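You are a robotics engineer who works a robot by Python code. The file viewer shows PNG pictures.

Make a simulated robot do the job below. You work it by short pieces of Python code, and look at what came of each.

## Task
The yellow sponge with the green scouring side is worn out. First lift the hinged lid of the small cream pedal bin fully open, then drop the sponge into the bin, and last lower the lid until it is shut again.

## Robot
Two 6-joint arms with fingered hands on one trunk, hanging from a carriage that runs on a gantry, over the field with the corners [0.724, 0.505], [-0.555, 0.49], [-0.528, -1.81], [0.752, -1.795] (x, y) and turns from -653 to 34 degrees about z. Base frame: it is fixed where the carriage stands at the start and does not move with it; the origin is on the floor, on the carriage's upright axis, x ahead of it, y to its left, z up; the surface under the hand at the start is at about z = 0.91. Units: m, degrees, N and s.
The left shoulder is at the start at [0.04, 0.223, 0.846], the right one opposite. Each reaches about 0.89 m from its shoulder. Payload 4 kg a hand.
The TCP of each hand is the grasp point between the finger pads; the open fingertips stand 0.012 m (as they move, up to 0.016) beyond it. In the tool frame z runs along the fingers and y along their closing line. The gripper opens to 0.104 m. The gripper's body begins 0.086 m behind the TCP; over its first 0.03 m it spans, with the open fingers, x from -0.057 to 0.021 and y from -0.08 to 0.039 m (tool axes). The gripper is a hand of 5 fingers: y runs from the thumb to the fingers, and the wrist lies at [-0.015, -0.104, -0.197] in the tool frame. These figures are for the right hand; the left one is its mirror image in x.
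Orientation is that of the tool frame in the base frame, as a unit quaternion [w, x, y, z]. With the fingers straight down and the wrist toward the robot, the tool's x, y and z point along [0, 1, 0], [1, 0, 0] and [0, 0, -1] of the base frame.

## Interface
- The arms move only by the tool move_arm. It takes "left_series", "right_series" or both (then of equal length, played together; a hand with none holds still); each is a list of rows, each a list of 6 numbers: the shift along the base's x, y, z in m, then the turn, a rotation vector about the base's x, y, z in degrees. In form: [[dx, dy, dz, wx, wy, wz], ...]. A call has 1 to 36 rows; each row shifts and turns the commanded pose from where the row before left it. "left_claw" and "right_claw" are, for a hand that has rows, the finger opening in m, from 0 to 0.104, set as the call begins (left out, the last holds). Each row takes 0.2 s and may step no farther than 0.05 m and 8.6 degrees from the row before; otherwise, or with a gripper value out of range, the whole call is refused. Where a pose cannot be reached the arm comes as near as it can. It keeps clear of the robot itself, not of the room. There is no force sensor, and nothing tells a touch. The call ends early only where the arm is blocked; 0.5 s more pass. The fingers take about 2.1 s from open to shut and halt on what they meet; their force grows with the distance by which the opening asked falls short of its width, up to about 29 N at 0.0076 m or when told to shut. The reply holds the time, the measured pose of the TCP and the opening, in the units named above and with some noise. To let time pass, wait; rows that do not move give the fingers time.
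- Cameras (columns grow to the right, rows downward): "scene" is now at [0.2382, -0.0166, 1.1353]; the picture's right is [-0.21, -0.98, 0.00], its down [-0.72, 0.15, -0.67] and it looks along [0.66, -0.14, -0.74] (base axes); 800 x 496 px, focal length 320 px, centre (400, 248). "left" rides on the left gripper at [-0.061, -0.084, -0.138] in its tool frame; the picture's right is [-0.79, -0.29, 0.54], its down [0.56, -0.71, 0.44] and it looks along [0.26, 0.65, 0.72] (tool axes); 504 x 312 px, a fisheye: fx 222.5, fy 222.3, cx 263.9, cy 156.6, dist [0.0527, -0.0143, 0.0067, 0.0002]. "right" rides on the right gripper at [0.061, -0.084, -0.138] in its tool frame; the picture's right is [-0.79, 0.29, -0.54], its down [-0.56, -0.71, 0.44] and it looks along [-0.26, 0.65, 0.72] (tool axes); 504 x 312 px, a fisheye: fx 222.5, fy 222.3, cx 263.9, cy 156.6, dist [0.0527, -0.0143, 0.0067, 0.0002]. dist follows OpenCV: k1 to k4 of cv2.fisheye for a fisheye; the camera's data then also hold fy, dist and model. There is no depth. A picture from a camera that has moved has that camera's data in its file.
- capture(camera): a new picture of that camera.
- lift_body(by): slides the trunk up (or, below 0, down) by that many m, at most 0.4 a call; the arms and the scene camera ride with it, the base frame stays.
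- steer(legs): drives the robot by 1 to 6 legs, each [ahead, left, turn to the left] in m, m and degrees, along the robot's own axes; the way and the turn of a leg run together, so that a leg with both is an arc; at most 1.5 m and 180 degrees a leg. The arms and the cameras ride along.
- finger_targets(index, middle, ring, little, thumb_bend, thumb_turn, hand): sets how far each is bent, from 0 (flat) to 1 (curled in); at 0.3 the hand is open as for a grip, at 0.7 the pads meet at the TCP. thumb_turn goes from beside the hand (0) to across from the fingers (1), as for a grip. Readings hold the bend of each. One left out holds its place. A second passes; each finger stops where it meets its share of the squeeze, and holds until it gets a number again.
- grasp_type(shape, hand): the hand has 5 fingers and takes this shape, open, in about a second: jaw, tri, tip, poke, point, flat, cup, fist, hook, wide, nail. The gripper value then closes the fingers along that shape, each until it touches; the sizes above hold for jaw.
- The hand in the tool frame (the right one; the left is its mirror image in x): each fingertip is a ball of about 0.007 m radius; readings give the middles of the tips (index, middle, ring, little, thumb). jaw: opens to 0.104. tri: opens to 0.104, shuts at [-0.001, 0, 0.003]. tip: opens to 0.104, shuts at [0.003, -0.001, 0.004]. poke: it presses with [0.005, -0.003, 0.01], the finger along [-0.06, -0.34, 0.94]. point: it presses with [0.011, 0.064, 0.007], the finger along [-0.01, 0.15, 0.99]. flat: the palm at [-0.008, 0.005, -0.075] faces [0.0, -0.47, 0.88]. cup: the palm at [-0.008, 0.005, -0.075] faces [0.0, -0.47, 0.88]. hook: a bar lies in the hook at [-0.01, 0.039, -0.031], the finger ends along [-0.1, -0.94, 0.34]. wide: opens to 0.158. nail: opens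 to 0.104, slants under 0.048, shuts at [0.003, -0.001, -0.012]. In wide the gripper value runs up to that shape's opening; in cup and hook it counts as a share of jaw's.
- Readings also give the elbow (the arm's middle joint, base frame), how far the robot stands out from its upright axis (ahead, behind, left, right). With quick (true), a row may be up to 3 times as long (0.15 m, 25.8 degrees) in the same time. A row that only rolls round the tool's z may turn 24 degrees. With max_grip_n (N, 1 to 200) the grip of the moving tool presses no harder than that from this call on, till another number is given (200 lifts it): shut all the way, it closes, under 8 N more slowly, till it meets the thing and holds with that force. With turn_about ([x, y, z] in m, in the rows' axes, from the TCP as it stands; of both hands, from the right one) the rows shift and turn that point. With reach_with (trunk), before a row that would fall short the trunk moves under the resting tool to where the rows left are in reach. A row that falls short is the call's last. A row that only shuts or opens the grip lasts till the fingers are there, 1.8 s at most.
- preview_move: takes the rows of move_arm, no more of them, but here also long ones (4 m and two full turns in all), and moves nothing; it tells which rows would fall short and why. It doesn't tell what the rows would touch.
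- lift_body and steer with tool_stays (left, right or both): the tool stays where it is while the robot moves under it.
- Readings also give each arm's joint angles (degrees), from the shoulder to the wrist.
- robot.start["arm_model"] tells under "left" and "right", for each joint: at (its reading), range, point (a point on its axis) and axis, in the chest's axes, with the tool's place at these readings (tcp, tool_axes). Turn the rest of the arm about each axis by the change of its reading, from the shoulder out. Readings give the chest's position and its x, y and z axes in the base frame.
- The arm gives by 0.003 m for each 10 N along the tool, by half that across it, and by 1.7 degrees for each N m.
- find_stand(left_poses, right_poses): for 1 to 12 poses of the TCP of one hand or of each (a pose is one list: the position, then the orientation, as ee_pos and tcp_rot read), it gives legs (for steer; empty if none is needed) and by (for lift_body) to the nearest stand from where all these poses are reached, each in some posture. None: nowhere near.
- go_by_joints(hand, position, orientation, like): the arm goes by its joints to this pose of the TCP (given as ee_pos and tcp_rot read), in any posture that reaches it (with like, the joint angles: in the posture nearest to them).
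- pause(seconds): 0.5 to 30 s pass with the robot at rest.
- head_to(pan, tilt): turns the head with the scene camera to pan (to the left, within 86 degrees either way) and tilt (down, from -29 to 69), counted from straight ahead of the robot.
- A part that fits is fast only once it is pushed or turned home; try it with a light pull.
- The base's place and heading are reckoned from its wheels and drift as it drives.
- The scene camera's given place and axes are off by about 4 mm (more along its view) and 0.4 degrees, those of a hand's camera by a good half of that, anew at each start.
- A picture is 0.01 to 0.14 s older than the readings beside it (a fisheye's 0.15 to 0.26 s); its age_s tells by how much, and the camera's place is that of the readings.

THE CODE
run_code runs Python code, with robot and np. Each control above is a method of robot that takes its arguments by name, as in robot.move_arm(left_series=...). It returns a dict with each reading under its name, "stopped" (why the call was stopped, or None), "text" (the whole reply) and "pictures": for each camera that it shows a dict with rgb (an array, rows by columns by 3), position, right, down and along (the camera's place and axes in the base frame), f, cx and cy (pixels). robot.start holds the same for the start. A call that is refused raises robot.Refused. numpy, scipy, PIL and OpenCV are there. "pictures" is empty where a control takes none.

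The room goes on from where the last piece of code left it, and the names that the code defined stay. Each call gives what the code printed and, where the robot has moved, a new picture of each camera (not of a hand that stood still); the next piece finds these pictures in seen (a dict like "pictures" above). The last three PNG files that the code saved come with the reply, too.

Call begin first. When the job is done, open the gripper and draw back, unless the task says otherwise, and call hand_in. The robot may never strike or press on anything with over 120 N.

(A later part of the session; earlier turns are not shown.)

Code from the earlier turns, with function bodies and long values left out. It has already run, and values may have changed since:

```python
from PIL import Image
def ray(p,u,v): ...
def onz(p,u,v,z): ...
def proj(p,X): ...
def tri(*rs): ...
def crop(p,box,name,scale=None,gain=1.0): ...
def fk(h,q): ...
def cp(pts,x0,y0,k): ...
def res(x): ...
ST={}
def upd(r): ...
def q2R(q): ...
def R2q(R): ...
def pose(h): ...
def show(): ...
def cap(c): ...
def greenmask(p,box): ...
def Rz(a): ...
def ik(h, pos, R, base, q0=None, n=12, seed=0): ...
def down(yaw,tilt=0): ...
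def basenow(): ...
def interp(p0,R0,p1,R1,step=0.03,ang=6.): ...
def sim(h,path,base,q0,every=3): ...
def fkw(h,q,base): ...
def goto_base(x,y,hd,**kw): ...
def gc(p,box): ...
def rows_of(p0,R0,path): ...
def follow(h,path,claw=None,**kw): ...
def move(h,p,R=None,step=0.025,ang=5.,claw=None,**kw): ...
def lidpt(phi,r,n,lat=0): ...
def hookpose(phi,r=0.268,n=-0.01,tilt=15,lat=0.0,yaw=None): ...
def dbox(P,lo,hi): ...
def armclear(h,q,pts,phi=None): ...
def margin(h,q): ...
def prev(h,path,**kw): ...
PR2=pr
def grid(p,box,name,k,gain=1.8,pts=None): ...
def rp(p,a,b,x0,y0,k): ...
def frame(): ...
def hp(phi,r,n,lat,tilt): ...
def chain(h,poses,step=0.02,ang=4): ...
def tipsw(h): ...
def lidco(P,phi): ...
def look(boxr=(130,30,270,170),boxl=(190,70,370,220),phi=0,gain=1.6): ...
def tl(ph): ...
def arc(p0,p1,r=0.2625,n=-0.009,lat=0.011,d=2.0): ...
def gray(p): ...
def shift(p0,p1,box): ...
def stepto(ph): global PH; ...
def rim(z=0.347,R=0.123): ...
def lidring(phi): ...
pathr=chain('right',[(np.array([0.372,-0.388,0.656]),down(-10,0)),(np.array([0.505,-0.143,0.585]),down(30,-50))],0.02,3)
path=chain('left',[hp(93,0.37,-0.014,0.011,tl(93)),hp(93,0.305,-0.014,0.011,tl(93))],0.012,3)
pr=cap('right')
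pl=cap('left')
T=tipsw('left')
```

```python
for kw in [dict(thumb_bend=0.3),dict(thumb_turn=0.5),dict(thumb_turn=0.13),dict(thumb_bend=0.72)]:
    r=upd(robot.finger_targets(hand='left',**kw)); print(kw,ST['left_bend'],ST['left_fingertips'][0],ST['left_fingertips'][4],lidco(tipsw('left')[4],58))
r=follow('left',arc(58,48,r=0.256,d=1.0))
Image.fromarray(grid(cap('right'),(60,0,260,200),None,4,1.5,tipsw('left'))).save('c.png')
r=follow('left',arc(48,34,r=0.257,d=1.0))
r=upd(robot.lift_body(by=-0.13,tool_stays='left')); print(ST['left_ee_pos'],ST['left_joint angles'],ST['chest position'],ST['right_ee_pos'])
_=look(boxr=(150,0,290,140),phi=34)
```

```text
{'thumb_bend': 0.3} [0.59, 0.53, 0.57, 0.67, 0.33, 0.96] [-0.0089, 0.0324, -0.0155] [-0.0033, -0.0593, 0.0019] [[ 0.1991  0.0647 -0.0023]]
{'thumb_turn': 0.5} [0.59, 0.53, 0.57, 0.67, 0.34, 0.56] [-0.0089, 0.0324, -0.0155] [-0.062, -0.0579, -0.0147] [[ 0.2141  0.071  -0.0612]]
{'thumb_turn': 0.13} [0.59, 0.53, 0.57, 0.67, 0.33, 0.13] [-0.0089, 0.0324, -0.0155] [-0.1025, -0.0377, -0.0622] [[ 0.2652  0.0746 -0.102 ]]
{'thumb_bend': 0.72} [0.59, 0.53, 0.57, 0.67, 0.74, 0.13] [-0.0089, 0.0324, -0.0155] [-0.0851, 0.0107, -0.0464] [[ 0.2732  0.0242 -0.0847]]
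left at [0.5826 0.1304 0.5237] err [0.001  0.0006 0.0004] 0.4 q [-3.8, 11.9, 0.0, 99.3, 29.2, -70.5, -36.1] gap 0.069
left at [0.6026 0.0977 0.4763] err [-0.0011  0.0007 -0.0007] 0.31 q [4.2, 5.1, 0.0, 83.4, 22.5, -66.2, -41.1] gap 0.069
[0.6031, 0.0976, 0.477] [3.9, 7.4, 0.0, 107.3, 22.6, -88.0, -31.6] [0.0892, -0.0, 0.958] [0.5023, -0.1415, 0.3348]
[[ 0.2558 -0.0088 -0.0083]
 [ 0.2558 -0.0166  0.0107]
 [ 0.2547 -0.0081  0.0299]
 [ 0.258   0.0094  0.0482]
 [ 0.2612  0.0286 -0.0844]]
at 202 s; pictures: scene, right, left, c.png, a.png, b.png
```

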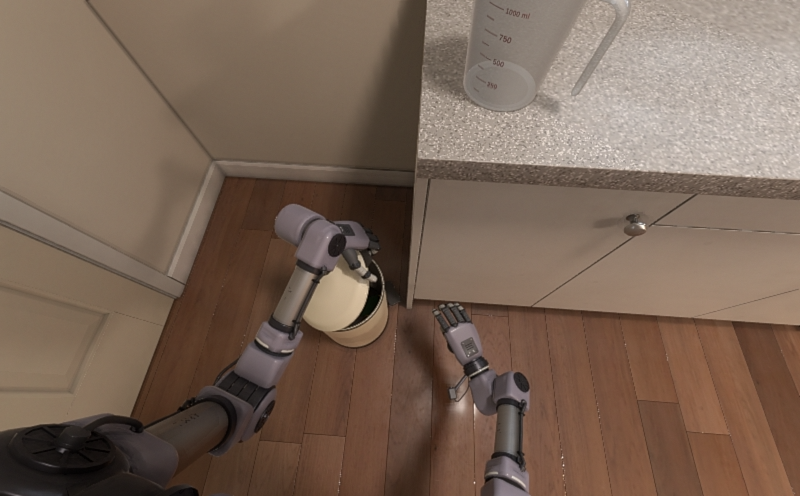

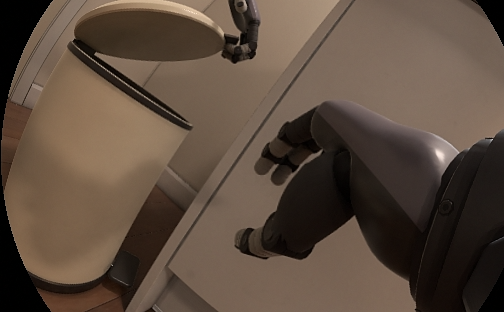

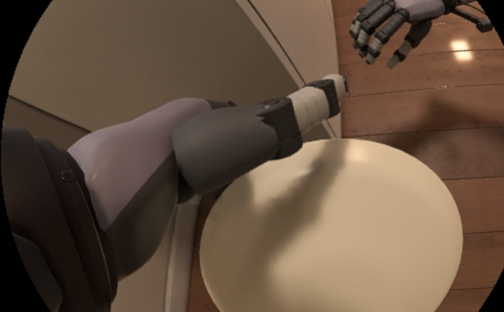

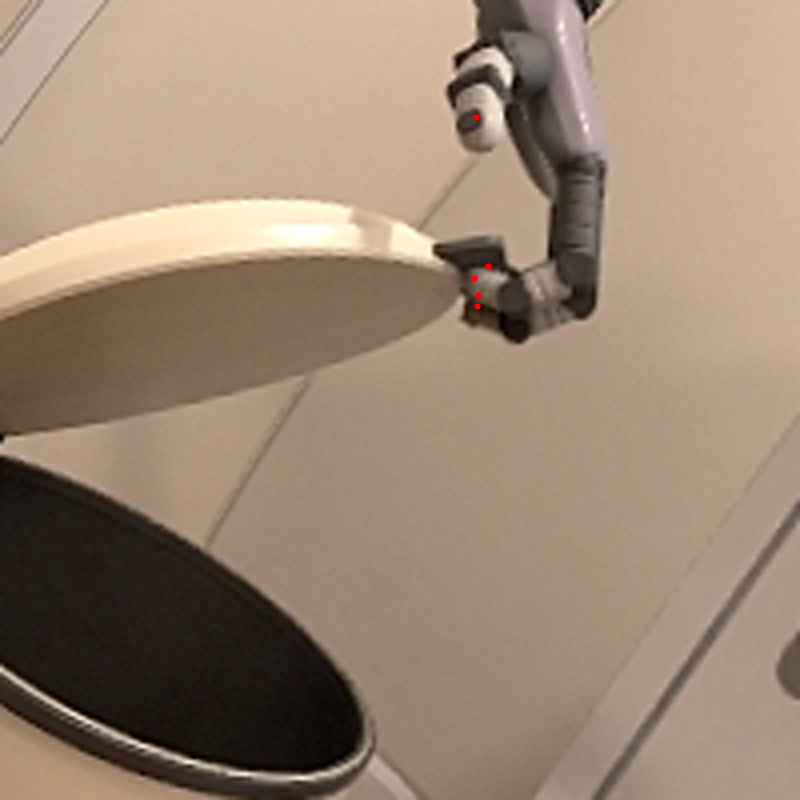

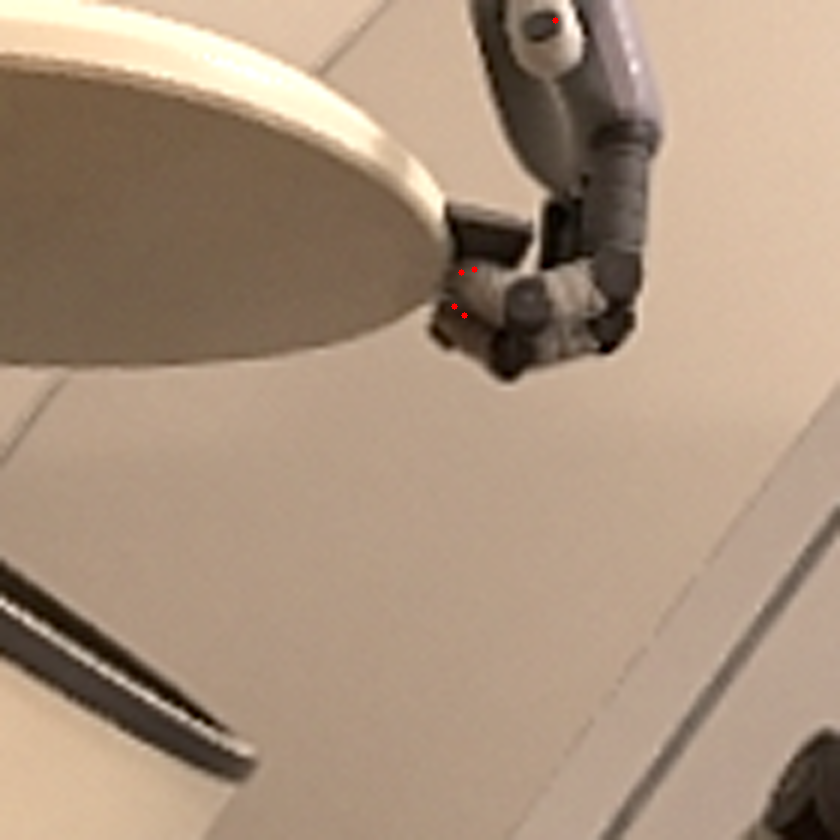

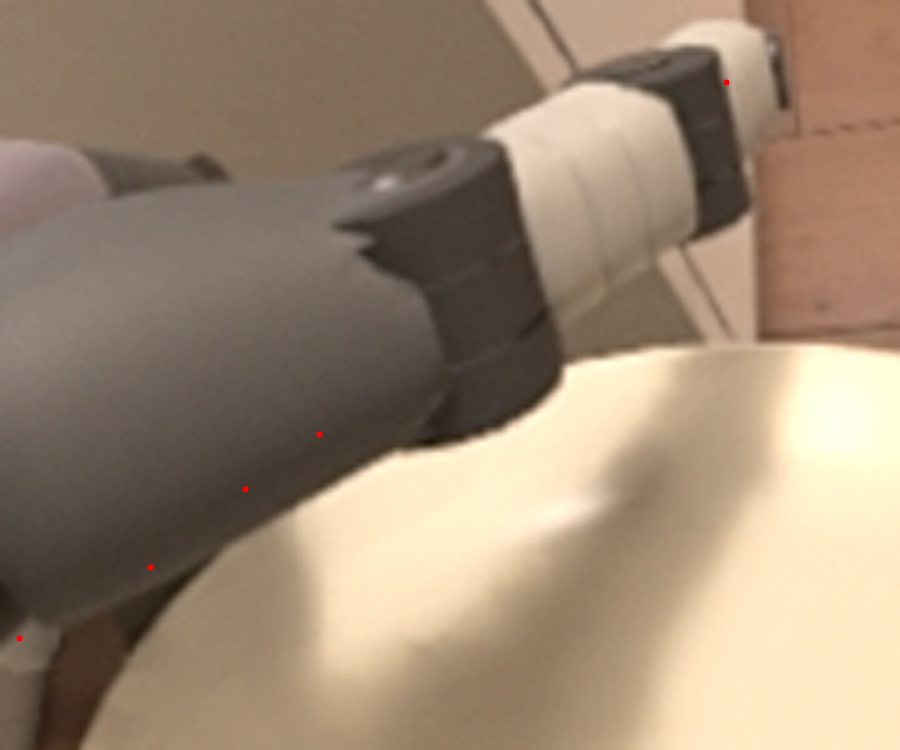

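```python
path=[hp(ph,np.interp(ph,[7,34],[0.2635,0.257]),-0.009,0.011,tl(ph)) for ph in np.linspace(34,7,25)[1:]]
prev('left',path); r=follow('left',path)
_=look(phi=7)
```

```text
every row is in reach
left fingertips at the last pose, as now bent (base frame): [[0.641, 0.026, 0.372], [0.658, 0.034, 0.366], [0.671, 0.049, 0.372], [0.683, 0.064, 0.389], [0.57, -0.006, 0.407]]
left at [0.6282 0.0606 0.3662] err [ 0.     -0.0001 -0.0009] 0.23 q [12.7, -0.1, 0.0, 77.1, 13.4, -72.3, -38.1] gap 0.069
[[ 0.2632 -0.0104 -0.008 ]
 [ 0.266  -0.0177  0.011 ]
 [ 0.2617 -0.0103  0.0302]
 [ 0.2582  0.0071  0.0486]
 [ 0.2547  0.0267 -0.084 ]]
at 208 s; pictures: scene, left, a.png, b.png
```

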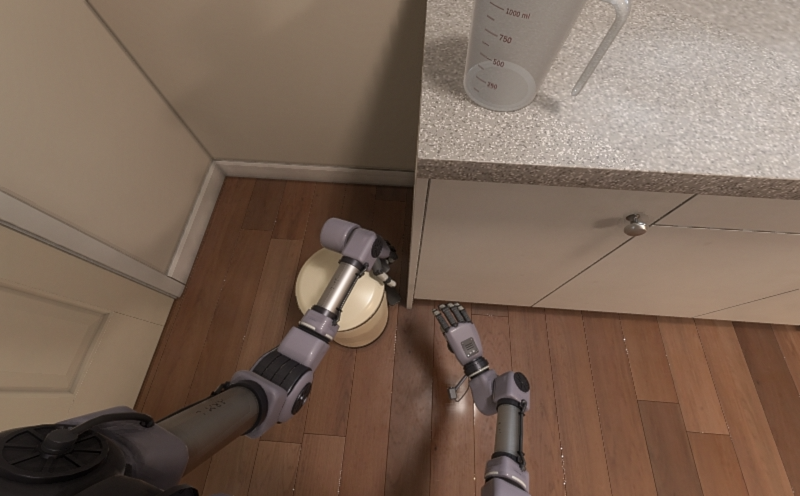

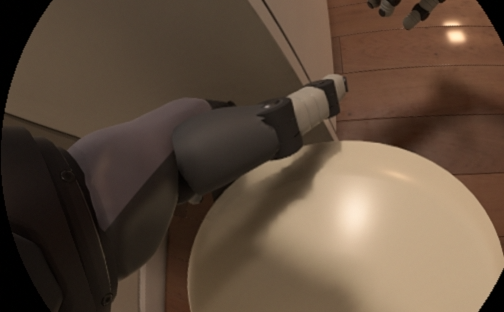

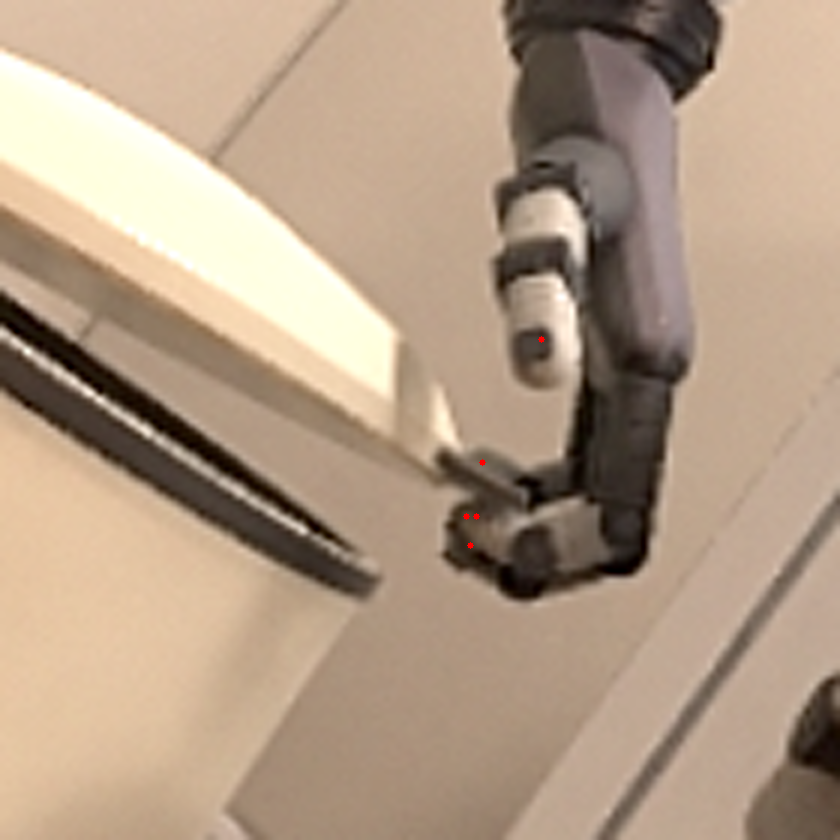

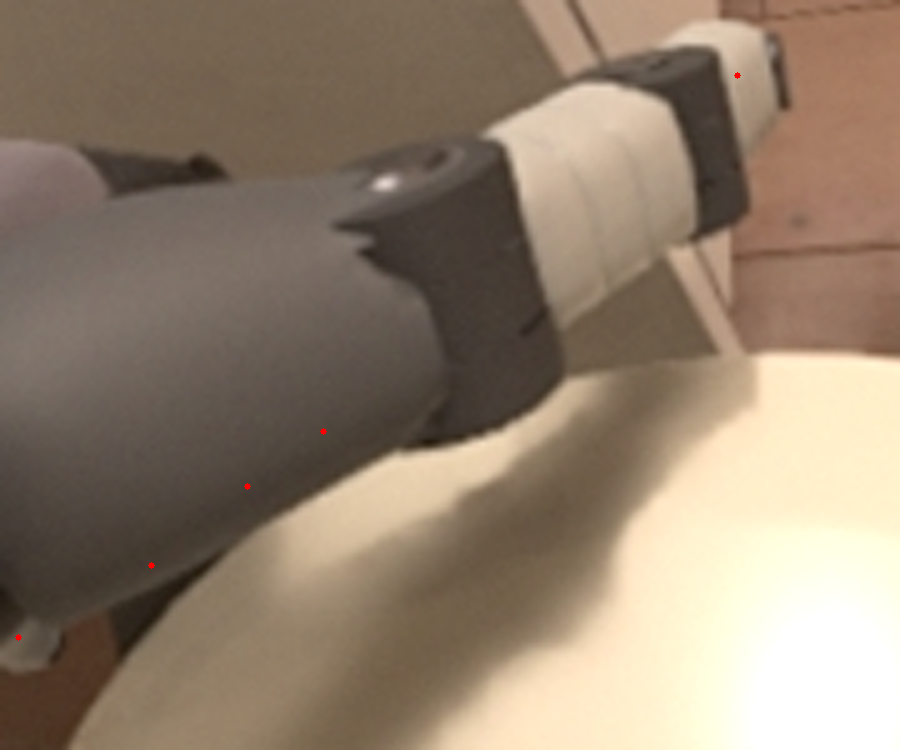

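```python
path=[hp(ph,0.2645,-0.009,0.011,15) for ph in np.linspace(7,0,12)[1:]]+[hp(0,0.265,n,0.011,15) for n in(-0.012,-0.015,-0.018)]
r=follow('left',path); print(ST['left_bend'])
_=look(phi=0)
```

```text
left at [0.6285 0.0588 0.3246] err [-0.001   0.     -0.0014] 0.21 q [14.4, -0.4, 0.0, 67.1, 13.7, -63.9, -40.2] gap 0.0689
[0.59, 0.53, 0.58, 0.67, 0.74, 0.13]
[[ 0.2642 -0.0198 -0.0087]
 [ 0.2678 -0.0266  0.0104]
 [ 0.2626 -0.0195  0.0288]
 [ 0.2569 -0.0027  0.0478]
 [ 0.2513  0.0155 -0.085 ]]
at 211 s; pictures: scene, left, a.png, b.png
```

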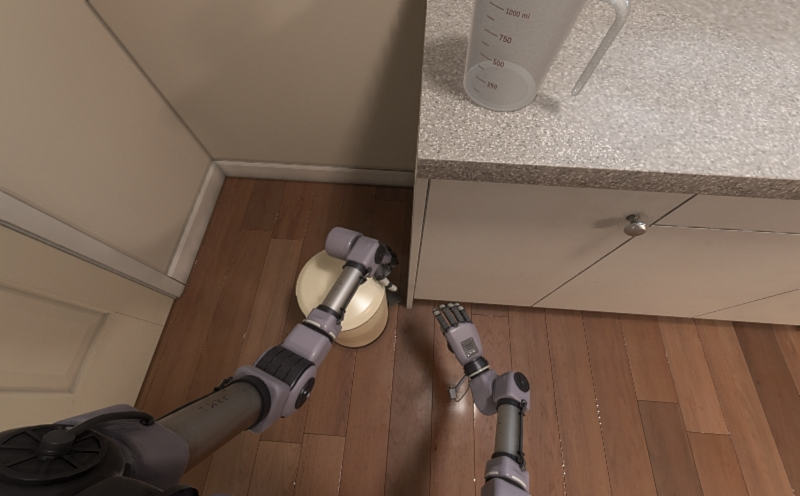

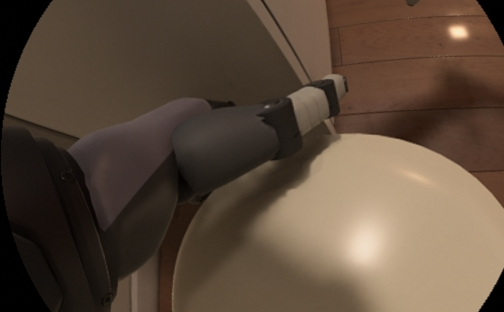

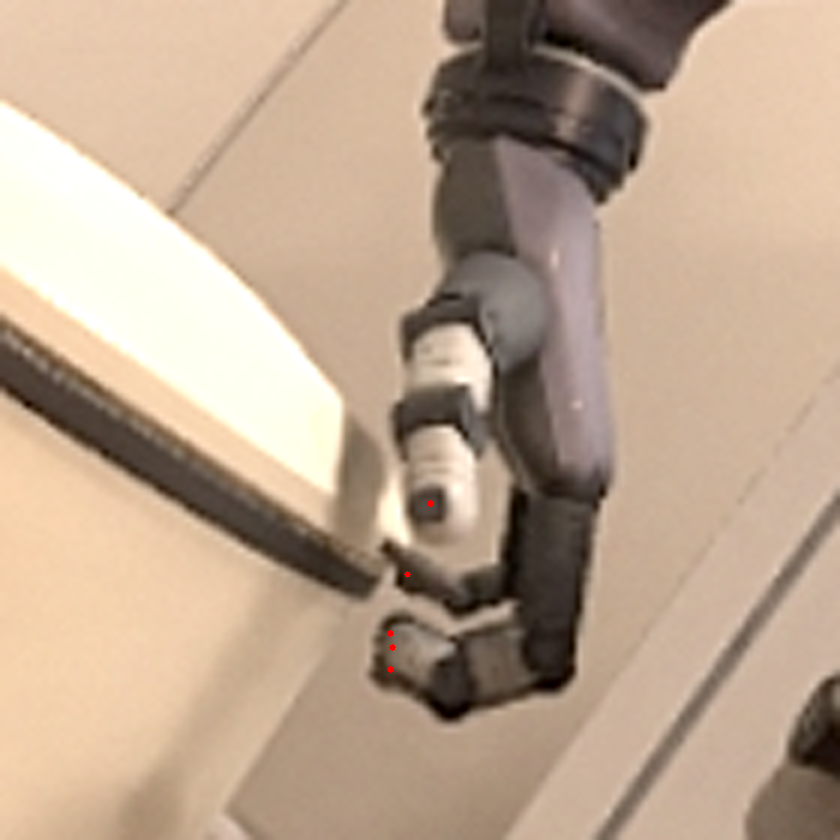

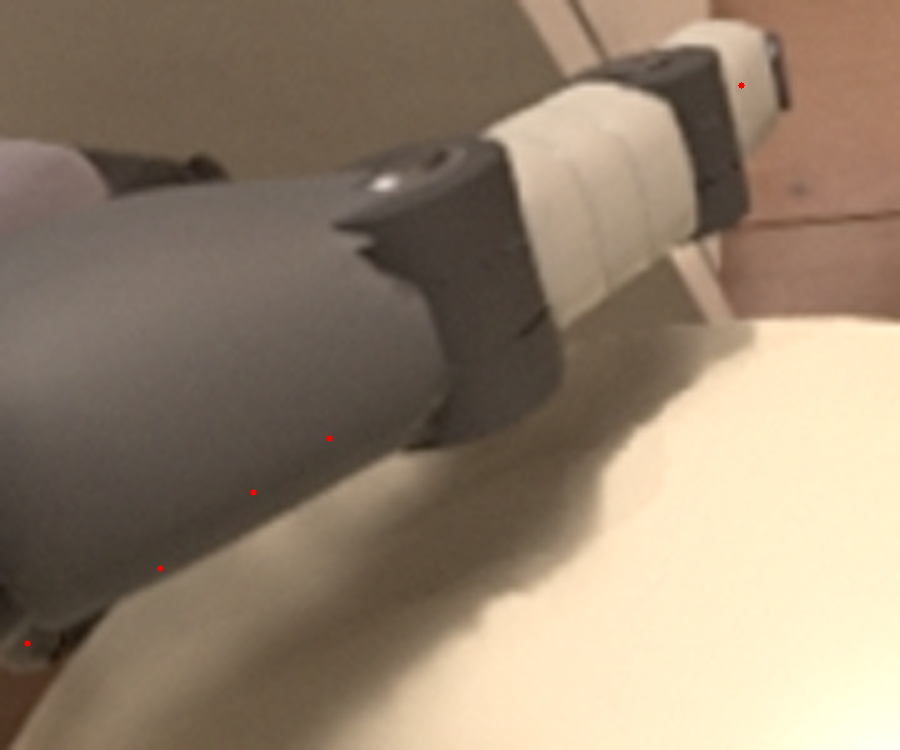

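```python
r=follow('left',chain('left',[hp(0,0.278,-0.018,0.020,15),hp(0,0.294,-0.017,0.046,15)],0.006,3))
_=look(phi=0)
```

```text
left at [0.6754 0.0538 0.3293] err [ 0.0007 -0.0005  0.0023] 0.27 q [24.4, 0.8, 0.0, 53.0, 15.4, -60.5, -41.9] gap 0.0689
[[ 0.2946 -0.0153  0.0273]
 [ 0.2982 -0.0221  0.0463]
 [ 0.2931 -0.015   0.0648]
 [ 0.2876  0.0018  0.0838]
 [ 0.2816  0.0201 -0.0489]]
at 213 s; pictures: scene, left, a.png, b.png
```

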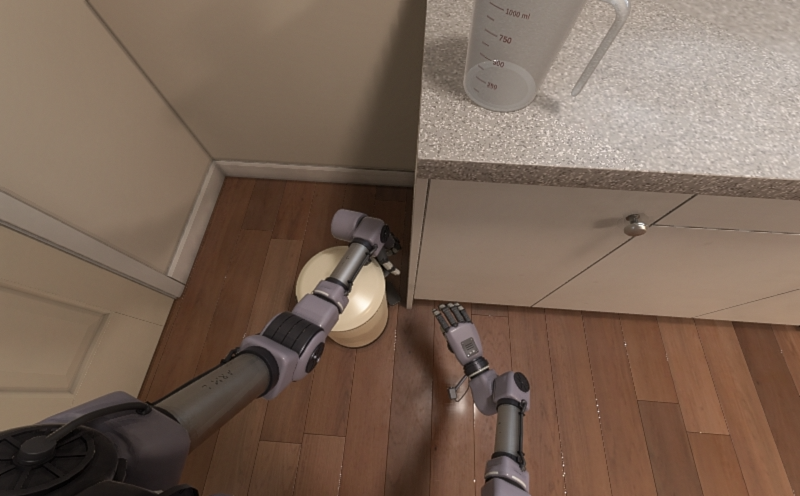

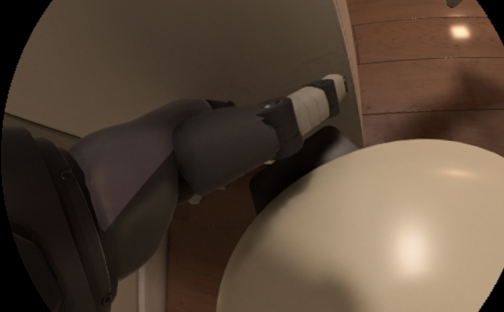

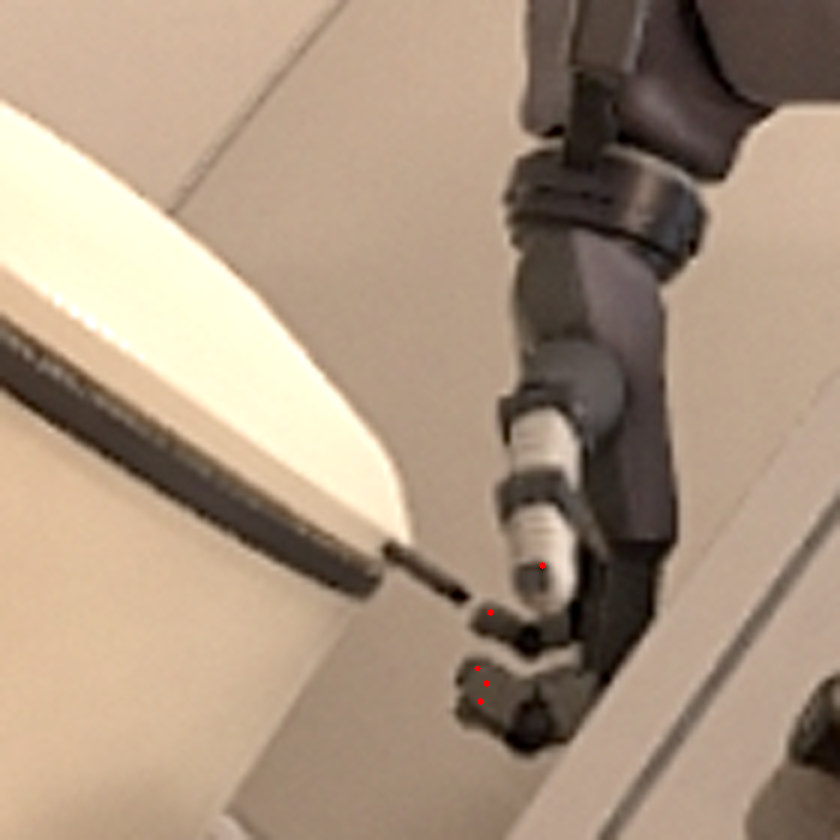

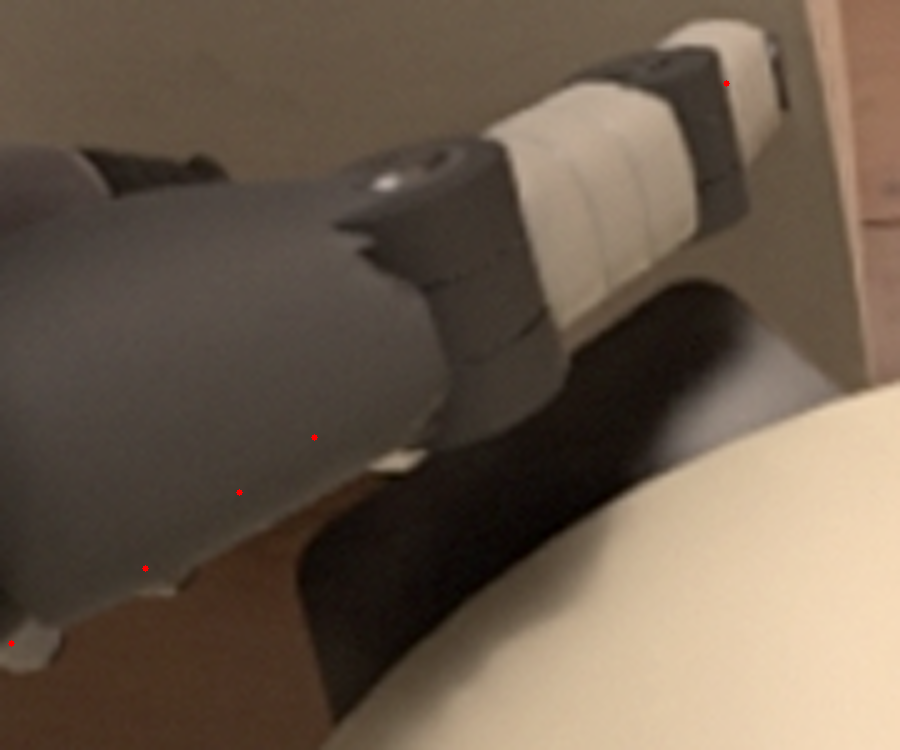

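```python
path=chain('left',[hp(0,0.296,0.0,0.056,15),hp(0,0.294,0.10,0.06,15),(np.array([0.56,0.16,0.55]),down(-48,0))],0.012,3); prev('left',path)
r=follow('left',path)
pr=cap('right')
Image.fromarray(np.hstack([grid(PR2,(50,15,220,150),None,4,1.4,lidring(0)),grid(pr,(50,15,220,150),None,4,1.4,lidring(0))])).save('a.png')
r=follow('right',chain('right',[(np.array([0.372,-0.388,0.406]),down(-10,0))],0.02,3),claw=0.104)
upd(robot.lift_body(by=0.2))
upd(robot.grasp_type(shape='jaw',hand='left'))
upd(robot.steer(legs=[[-0.15,0,0]]))
upd(robot.head_to(pan=10,tilt=52)); upd(robot.pause(seconds=2)); show()
ps=cap('scene'); Image.fromarray(grid(ps,(230,200,450,420),None,4,1.2,np.vstack([lidring(0)]))).save('b.png')
```

```text
every row is in reach
left fingertips at the last pose, as now bent (base frame): [[0.575, 0.129, 0.565], [0.592, 0.139, 0.559], [0.602, 0.156, 0.565], [0.609, 0.177, 0.579], [0.504, 0.095, 0.595]]
left at [0.56   0.1609 0.5478] err [ 0.      0.0009 -0.0022] 0.2 q [-16.1, 34.4, 0.0, 130.7, 37.9, -71.1, -5.0] gap 0.069
right at [ 0.3708 -0.3888  0.4069] err [-0.0012 -0.0008  0.0009] 0.4 q [-14.7, 3.6, 0.0, 108.8, 9.8, -57.2, -10.2] gap 0.0968
clock 232.9
left_ee_pos [0.4178, 0.2116, 0.7487]
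left_tcp_rot [-0.001, 0.933, 0.36, 0.0]
left_joint angles [-16.0, 35.0, 0.0, 131.1, 38.3, -71.2, -4.4]
left_elbow [0.0819, 0.4501, 0.873]
left_finger_gap 0.0959
right_ee_pos [0.23, -0.3382, 0.6076]
right_tcp_rot [0.002, 0.767, 0.642, 0.002]
right_joint angles [-14.8, 3.7, 0.0, 109.3, 9.8, -57.7, -10.1]
right_elbow [-0.1496, -0.1727, 0.8169]
right_finger_gap 0.0968
robot x, y, heading [-0.0503, 0.055, -19.9]
chest position [-0.0505, 0.0514, 1.1549]
trunk travel left (down, up) [-0.489, 0.311]
stands out [0.473, 0.094, 0.497, 0.342]
at 233 s; pictures: scene, right, left, a.png, b.png
```

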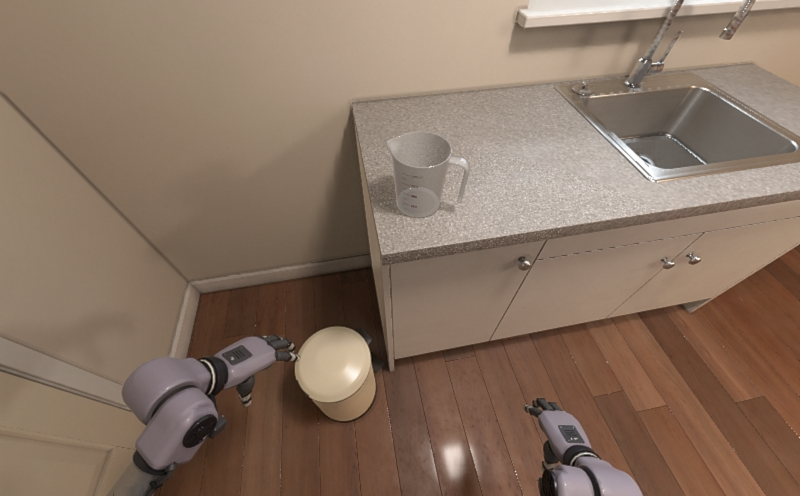

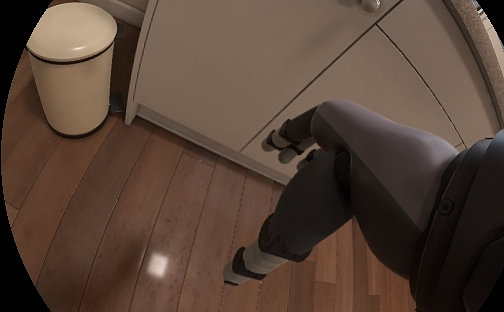

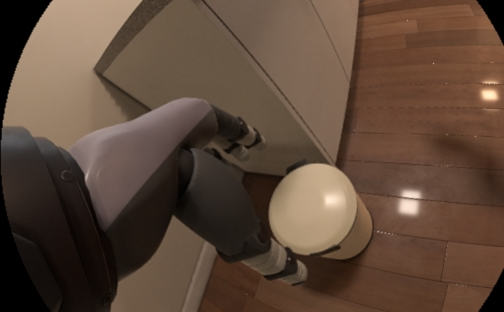

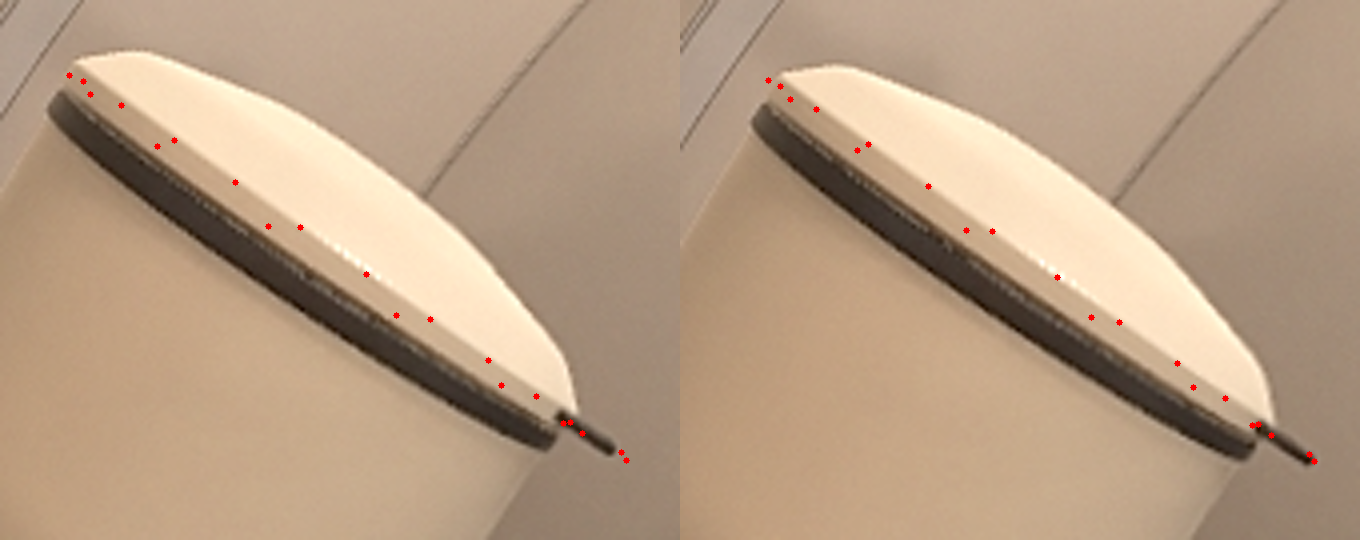

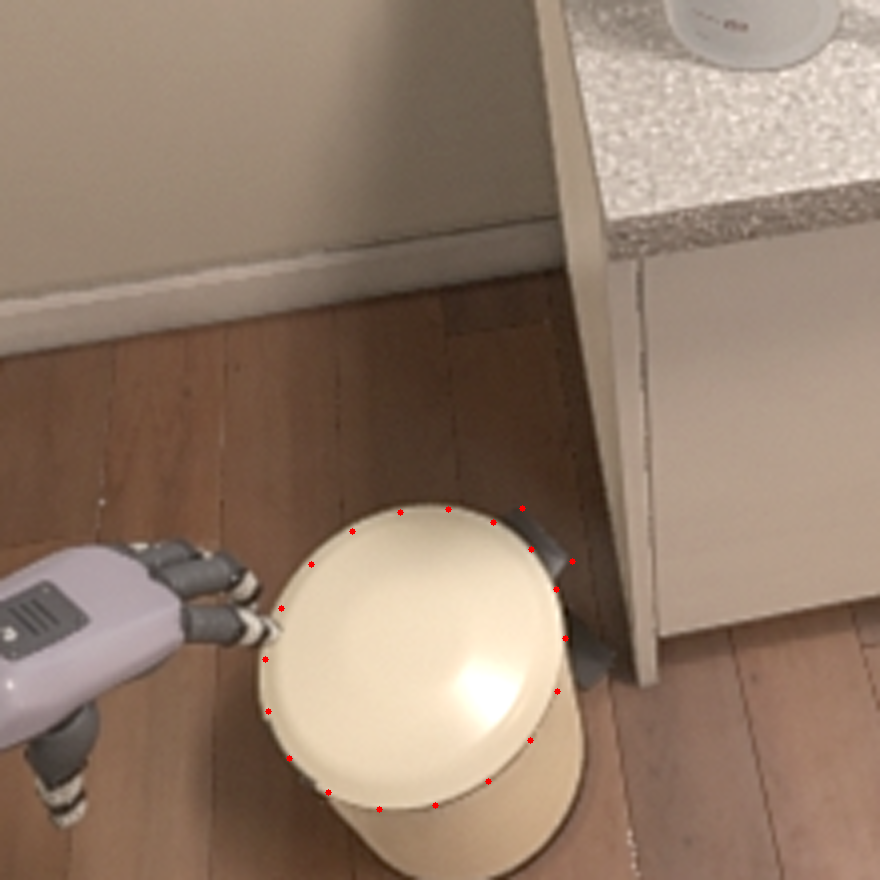

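Request:
hand_in()

```text
Handed in.
```

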